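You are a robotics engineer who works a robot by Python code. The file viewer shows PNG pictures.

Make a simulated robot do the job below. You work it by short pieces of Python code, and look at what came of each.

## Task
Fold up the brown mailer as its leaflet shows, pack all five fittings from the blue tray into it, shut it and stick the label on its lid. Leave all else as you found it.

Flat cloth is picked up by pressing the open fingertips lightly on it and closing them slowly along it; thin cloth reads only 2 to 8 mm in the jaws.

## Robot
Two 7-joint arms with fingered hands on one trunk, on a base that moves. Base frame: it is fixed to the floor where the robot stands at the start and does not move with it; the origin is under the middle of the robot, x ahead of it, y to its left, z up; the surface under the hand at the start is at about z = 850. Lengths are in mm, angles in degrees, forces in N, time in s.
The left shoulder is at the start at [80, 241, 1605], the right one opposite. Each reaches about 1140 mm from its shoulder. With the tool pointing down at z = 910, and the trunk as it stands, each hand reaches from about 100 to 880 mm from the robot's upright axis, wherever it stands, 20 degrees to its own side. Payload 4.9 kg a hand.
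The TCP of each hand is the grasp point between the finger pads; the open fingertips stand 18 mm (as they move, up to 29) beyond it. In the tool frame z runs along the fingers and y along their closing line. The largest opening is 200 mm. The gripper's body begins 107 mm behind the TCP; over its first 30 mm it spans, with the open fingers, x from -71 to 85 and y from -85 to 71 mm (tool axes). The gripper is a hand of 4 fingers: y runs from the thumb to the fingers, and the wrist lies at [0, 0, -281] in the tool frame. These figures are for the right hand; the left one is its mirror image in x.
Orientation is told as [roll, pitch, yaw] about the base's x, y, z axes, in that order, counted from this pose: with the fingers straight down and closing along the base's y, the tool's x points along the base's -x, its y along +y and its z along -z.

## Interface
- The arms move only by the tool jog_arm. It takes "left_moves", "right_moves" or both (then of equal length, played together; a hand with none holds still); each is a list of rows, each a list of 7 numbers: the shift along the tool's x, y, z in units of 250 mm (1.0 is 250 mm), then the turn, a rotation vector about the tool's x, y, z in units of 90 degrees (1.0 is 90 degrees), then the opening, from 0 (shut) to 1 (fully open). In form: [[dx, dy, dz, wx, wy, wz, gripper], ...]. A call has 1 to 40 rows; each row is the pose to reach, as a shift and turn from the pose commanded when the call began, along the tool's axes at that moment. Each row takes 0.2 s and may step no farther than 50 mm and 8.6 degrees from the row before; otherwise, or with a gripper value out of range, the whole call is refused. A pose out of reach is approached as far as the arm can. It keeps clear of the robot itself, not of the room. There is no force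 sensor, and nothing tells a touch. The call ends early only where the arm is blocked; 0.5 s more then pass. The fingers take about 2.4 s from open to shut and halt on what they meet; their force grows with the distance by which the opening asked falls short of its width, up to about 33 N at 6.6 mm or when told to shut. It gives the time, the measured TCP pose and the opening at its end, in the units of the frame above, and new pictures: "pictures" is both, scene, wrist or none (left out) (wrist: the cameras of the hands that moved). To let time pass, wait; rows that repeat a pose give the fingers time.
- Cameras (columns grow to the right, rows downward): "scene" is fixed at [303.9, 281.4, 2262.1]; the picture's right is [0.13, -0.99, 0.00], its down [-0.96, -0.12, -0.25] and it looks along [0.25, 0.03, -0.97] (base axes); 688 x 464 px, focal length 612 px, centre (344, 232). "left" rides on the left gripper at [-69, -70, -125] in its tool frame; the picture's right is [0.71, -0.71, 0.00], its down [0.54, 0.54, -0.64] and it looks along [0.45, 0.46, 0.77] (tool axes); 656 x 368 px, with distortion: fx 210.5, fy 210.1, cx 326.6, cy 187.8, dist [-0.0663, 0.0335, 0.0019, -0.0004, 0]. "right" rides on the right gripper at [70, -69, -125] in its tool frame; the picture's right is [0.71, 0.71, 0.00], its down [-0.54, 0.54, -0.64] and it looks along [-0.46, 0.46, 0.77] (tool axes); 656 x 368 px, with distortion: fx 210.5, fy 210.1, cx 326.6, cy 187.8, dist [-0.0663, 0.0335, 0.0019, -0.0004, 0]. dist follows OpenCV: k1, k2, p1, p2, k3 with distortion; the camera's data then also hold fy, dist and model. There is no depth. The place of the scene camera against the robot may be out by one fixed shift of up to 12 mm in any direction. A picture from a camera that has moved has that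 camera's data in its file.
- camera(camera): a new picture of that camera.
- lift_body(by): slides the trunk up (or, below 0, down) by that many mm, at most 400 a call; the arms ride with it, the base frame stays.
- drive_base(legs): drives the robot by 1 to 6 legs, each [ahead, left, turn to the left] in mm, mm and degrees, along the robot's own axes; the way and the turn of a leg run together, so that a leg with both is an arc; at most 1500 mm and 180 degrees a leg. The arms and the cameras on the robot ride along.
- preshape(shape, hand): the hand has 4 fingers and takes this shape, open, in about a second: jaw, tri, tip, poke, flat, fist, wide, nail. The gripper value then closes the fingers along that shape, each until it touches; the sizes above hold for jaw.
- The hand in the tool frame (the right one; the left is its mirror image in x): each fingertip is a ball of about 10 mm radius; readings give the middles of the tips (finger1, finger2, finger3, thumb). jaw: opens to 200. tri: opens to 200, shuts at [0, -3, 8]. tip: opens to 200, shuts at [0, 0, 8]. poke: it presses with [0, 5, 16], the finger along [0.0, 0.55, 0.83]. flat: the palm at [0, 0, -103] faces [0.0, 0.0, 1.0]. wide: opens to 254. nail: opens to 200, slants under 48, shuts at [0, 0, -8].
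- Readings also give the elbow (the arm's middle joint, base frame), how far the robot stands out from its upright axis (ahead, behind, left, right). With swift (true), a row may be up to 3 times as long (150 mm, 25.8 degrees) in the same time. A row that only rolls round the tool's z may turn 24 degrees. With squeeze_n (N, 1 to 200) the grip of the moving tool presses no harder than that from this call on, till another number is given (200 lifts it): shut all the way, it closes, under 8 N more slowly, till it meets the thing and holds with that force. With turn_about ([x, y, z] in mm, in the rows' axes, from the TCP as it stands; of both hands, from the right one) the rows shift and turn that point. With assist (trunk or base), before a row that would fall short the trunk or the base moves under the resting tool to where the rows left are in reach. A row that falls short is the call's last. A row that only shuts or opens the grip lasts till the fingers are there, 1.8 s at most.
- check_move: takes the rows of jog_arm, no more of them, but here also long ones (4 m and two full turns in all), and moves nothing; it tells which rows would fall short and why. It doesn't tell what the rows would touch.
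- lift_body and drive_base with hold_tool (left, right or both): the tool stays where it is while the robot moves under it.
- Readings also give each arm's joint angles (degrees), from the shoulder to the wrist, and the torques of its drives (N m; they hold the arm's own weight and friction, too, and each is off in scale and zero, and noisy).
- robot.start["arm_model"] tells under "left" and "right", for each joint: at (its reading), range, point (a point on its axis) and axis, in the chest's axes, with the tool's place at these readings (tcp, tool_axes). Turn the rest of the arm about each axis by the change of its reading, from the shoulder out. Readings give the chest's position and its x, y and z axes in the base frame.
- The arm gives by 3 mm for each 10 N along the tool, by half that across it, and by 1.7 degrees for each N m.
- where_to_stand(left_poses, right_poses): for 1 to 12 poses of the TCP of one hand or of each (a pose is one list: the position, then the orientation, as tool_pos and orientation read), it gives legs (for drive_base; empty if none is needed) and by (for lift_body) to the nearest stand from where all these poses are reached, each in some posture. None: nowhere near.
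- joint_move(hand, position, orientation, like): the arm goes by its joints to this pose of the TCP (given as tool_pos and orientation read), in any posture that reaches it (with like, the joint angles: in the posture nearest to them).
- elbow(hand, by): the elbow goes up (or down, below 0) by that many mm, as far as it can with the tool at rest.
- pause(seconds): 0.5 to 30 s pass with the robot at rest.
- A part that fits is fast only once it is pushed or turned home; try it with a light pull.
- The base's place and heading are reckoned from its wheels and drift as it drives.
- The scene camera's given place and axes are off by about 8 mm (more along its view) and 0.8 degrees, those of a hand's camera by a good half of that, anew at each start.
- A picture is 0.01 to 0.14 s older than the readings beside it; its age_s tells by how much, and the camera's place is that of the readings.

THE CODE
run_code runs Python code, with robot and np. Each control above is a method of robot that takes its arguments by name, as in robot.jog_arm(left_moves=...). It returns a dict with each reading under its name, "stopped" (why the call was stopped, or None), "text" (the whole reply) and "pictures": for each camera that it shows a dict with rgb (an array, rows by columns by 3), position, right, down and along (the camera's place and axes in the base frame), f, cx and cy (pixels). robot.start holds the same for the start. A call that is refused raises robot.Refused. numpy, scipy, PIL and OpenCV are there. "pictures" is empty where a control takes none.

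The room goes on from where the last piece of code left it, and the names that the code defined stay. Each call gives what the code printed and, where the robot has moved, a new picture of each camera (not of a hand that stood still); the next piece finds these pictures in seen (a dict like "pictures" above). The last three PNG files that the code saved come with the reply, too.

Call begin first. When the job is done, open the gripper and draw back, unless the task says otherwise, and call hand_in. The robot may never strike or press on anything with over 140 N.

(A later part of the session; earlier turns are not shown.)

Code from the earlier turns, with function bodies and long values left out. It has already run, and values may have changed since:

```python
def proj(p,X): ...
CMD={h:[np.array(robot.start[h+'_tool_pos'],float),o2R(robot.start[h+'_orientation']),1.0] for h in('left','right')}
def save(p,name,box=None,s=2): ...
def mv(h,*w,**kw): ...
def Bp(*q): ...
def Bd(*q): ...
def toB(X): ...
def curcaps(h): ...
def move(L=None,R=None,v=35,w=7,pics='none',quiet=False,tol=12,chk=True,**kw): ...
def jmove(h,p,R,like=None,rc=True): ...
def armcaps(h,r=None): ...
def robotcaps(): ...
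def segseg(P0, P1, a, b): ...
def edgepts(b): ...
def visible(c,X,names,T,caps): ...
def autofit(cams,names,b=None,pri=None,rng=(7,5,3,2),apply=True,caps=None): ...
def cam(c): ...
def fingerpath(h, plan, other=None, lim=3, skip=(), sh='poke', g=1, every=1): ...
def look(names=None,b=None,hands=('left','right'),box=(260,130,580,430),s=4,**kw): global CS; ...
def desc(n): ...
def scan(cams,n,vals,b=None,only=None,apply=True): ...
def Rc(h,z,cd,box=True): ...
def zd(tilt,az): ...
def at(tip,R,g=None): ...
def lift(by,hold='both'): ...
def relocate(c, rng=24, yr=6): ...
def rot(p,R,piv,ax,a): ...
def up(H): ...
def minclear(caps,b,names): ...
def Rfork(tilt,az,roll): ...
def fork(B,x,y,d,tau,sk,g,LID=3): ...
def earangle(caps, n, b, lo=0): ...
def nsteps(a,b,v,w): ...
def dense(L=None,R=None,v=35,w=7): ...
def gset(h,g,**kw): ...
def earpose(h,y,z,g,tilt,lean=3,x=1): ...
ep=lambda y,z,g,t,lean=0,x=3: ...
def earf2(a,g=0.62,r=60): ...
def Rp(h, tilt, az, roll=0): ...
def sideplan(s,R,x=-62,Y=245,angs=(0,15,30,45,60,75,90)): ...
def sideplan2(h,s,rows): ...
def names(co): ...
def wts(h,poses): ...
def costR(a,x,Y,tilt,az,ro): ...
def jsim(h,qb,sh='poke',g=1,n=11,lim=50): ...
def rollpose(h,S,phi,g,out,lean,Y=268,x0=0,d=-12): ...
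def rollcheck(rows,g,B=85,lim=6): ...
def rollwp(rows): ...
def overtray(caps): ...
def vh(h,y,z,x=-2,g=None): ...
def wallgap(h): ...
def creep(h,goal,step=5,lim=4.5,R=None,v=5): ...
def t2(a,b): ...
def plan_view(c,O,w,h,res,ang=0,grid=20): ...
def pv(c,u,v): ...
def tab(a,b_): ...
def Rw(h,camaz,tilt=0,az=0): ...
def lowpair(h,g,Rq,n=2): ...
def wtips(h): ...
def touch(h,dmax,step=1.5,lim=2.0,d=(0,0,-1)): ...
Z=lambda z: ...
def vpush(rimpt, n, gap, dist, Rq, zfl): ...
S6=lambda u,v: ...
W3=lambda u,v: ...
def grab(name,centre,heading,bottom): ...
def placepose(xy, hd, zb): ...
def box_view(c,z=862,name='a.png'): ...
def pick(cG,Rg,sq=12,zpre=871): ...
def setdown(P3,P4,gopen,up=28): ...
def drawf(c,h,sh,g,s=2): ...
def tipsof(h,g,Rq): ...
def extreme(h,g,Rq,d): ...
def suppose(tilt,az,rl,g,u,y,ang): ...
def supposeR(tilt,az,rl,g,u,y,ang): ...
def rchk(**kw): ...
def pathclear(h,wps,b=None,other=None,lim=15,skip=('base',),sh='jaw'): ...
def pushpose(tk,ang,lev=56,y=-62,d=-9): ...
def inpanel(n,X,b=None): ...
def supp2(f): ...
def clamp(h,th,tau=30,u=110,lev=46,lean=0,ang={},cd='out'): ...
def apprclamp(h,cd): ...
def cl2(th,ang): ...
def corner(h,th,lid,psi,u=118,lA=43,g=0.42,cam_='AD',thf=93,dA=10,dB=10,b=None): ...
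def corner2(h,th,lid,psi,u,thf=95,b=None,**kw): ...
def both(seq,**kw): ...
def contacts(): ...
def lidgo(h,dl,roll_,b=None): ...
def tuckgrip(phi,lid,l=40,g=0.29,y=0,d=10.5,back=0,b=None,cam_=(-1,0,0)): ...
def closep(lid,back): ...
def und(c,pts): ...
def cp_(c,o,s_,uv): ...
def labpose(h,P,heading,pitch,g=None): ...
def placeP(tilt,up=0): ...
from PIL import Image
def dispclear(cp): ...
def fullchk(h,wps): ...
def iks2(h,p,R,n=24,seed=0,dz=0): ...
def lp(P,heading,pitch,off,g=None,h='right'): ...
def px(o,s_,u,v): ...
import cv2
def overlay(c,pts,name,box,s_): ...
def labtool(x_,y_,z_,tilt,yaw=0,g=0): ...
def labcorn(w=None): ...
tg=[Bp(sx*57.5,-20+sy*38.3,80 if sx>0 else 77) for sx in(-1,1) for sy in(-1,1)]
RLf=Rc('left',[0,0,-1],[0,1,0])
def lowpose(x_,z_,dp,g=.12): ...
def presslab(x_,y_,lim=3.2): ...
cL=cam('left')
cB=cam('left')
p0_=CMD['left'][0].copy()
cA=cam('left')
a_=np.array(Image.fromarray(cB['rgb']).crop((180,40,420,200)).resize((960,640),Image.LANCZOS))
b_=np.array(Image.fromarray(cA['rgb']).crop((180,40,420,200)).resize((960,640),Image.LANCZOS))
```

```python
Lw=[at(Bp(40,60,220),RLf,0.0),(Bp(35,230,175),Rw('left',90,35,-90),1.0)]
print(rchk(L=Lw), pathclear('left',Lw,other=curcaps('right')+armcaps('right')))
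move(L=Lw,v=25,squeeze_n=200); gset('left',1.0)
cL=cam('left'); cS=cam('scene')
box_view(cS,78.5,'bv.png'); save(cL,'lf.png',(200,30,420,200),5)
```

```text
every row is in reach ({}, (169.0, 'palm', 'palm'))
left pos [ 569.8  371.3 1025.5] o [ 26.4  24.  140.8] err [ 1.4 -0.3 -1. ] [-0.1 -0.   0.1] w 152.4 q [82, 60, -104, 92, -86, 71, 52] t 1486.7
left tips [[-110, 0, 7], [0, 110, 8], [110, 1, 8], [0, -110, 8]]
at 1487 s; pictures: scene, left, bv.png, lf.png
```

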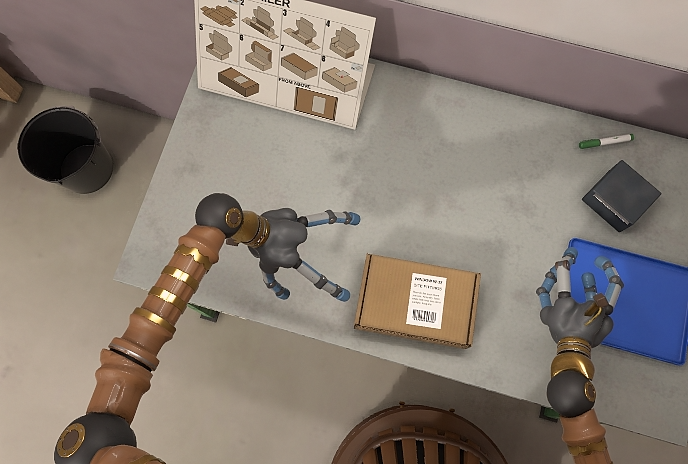

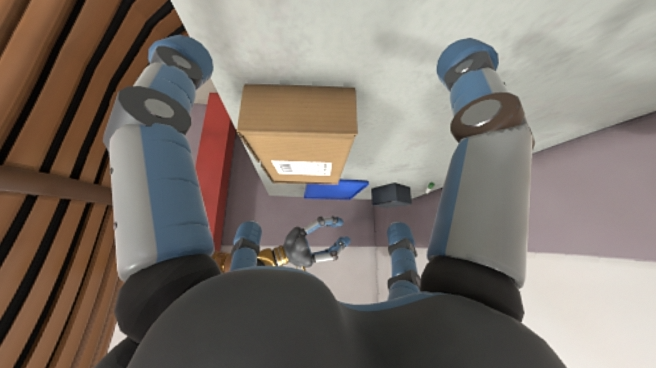

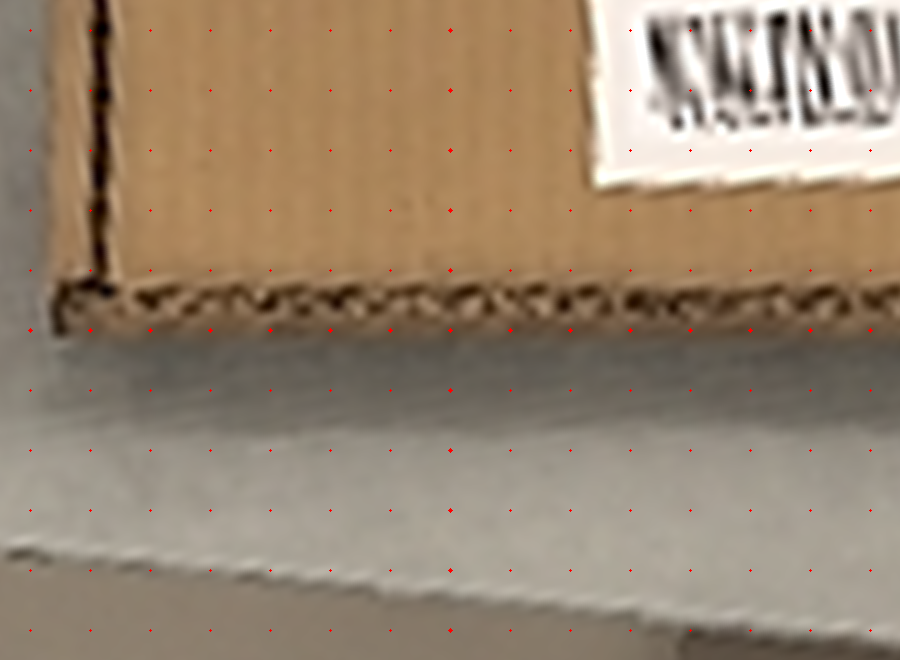

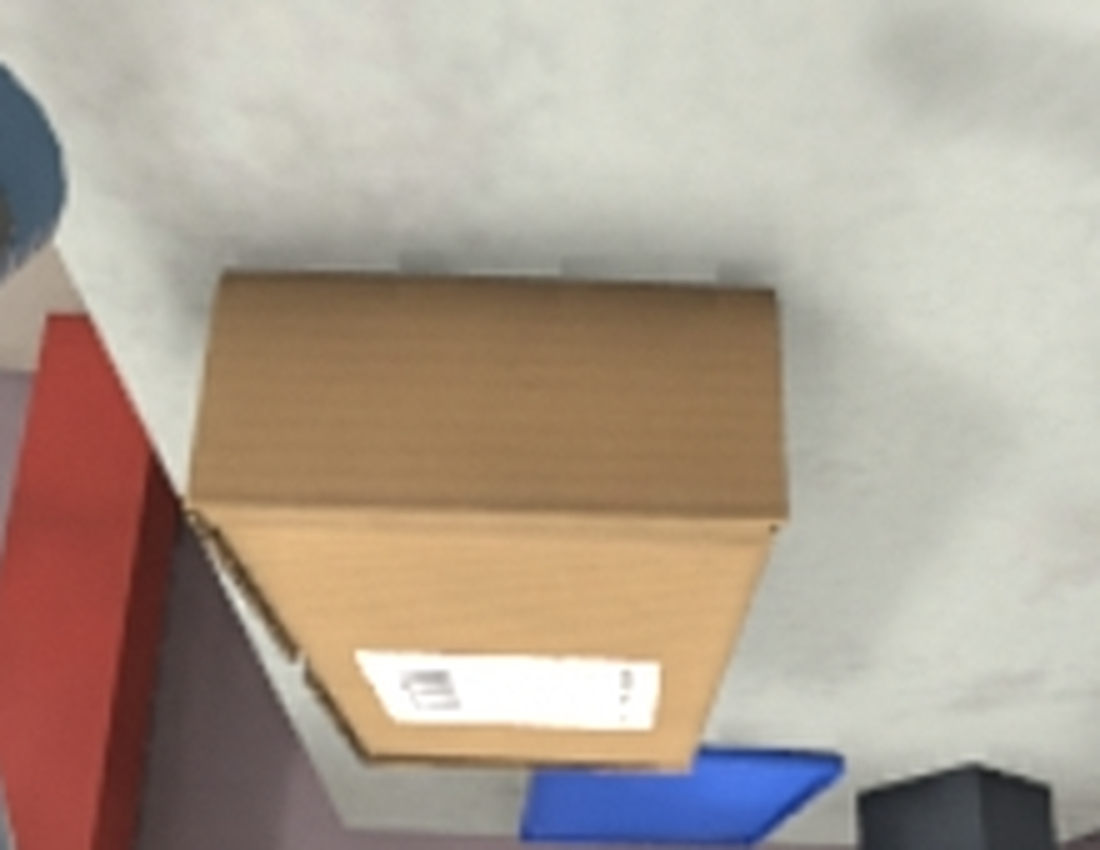

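```python
res=3; xs=np.arange(110,-110,-1/res); ys=np.arange(160,-160,-1/res)
XX,YY=np.meshgrid(xs,ys,indexing='ij'); O_=Bp(0,0,78.5); ex,ey=Bd(1,0,0),Bd(0,1,0)
P_=O_+XX[...,None]*ex+YY[...,None]*ey; uv=proj(cS,P_.reshape(-1,3)).reshape(*XX.shape,2).astype(np.float32)-0.5
im=cv2.remap(cS['rgb'],uv[...,0],uv[...,1],cv2.INTER_CUBIC)
m=(im[...,2].astype(int)>170)&(np.abs(XX)<72)&(np.abs(YY)<100)
cn=max(cv2.findContours(m.astype(np.uint8),cv2.RETR_EXTERNAL,cv2.CHAIN_APPROX_NONE)[0],key=cv2.contourArea); (cu,cv_),(w_,h_),an=cv2.minAreaRect(cn)
print('label centre box x,y',110-cv_/res,160-cu/res,'size',w_/res,h_/res,'angle',an)
Image.fromarray(im).save('bv.png')
seq=[lp(np.array([620,-220,1130.]),-10,22,0,1.0)]
print(rchk(R=seq)); move(R=seq,v=20,squeeze_n=200); gset('right',1.0)
Lw=[(np.array([640,460,1120.]),Rw('left',90,35,-90),1.0)]
print(rchk(L=Lw)); move(L=Lw,v=25)
robot.pause(seconds=5)
cS2=cam('scene'); save(cS2,'sc.png',None,2)
```

```text
label centre box x,y -0.6999104817708286 -19.403889973958343 size 114.93790690104167 77.14193216959636 angle 88.66777801513672
every row is in reach
right pos [ 612.9 -219.3 1132.6] o [-60.3  40.7 100.6] err [ 0.2 -0.6 -0.4] [0.3 0.  0.1] w 198.9 q [-23, -22, 7, 128, 147, 46, -7] t 1491.4
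right tips [[110, 0, 8], [1, 110, 8], [-110, 1, 7], [0, -110, 8]]
every row is in reach
left pos [ 640.6  460.4 1119.9] o [ 26.4  24.  140.8] err [ 0.6  0.4 -0.1] [-0.1 -0.   0.1] w 199.5 q [75, 68, -94, 80, -76, 80, 46] t 1493.5
at 1499 s; pictures: scene, right, left, bv.png, sc.png
```

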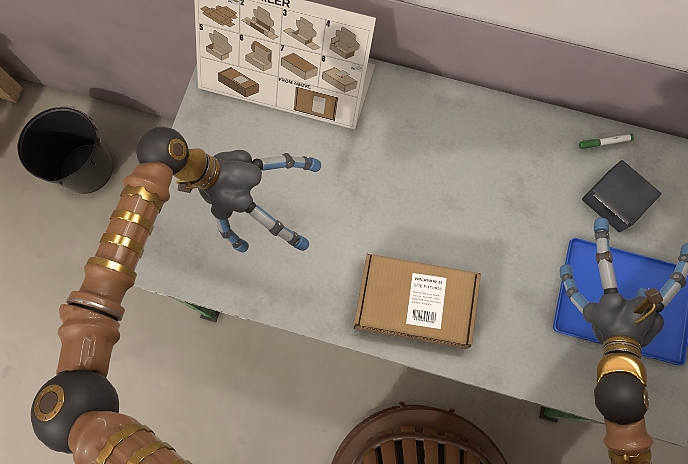

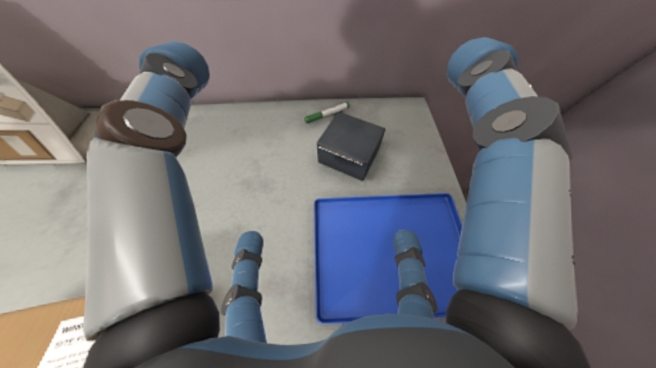

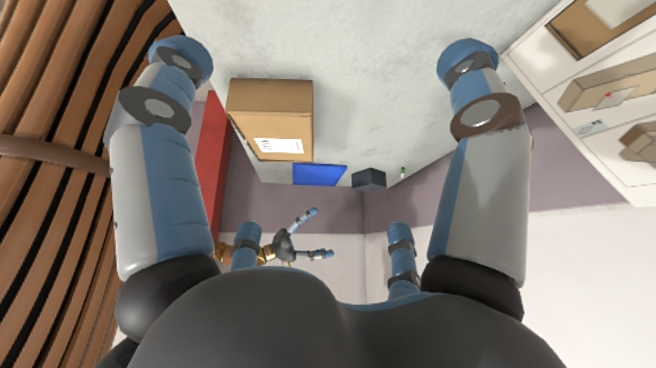

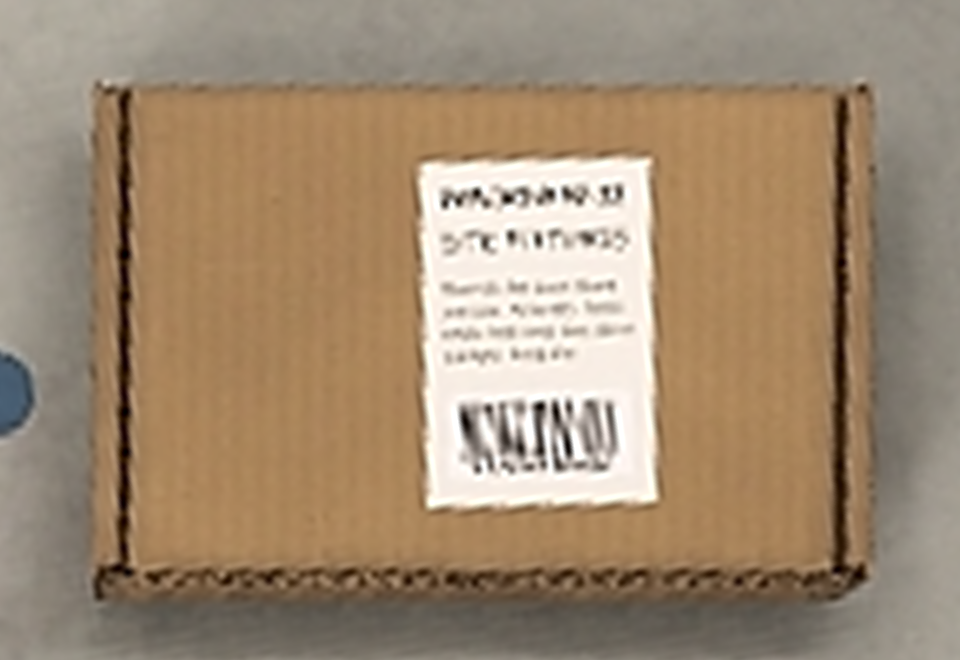

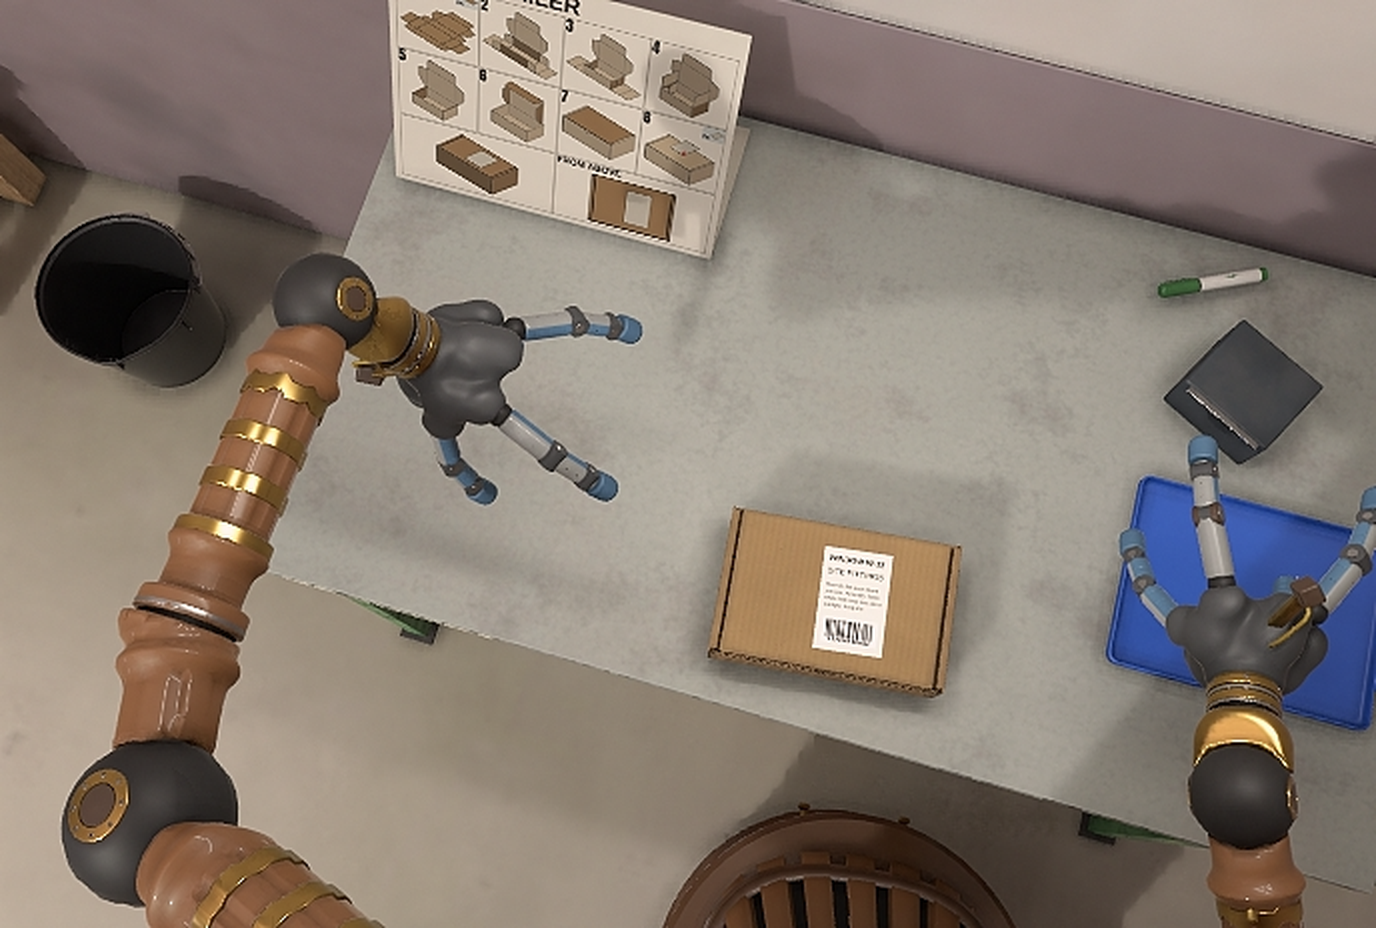

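```python
s0=robot.start['pictures']['scene']['rgb']
Image.fromarray(np.vstack([s0,cS2['rgb']])).resize((1032,1392),Image.LANCZOS).save('cmp.png')
```

```text
at 1499 s; pictures: cmp.png
```

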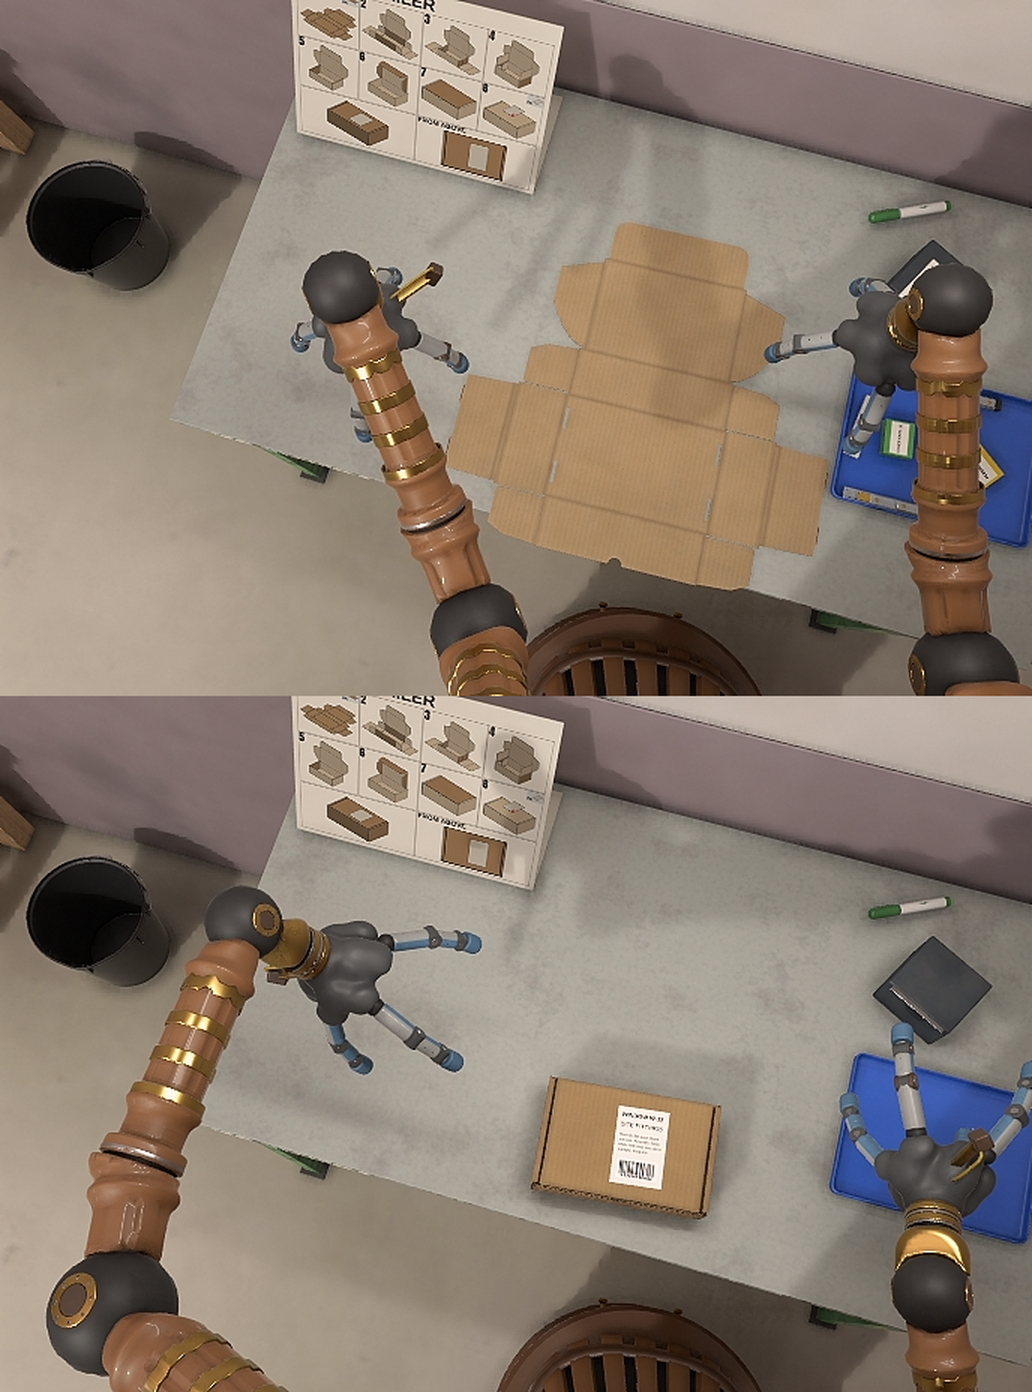

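Request:
hand_in()

```text
Handed in.
```

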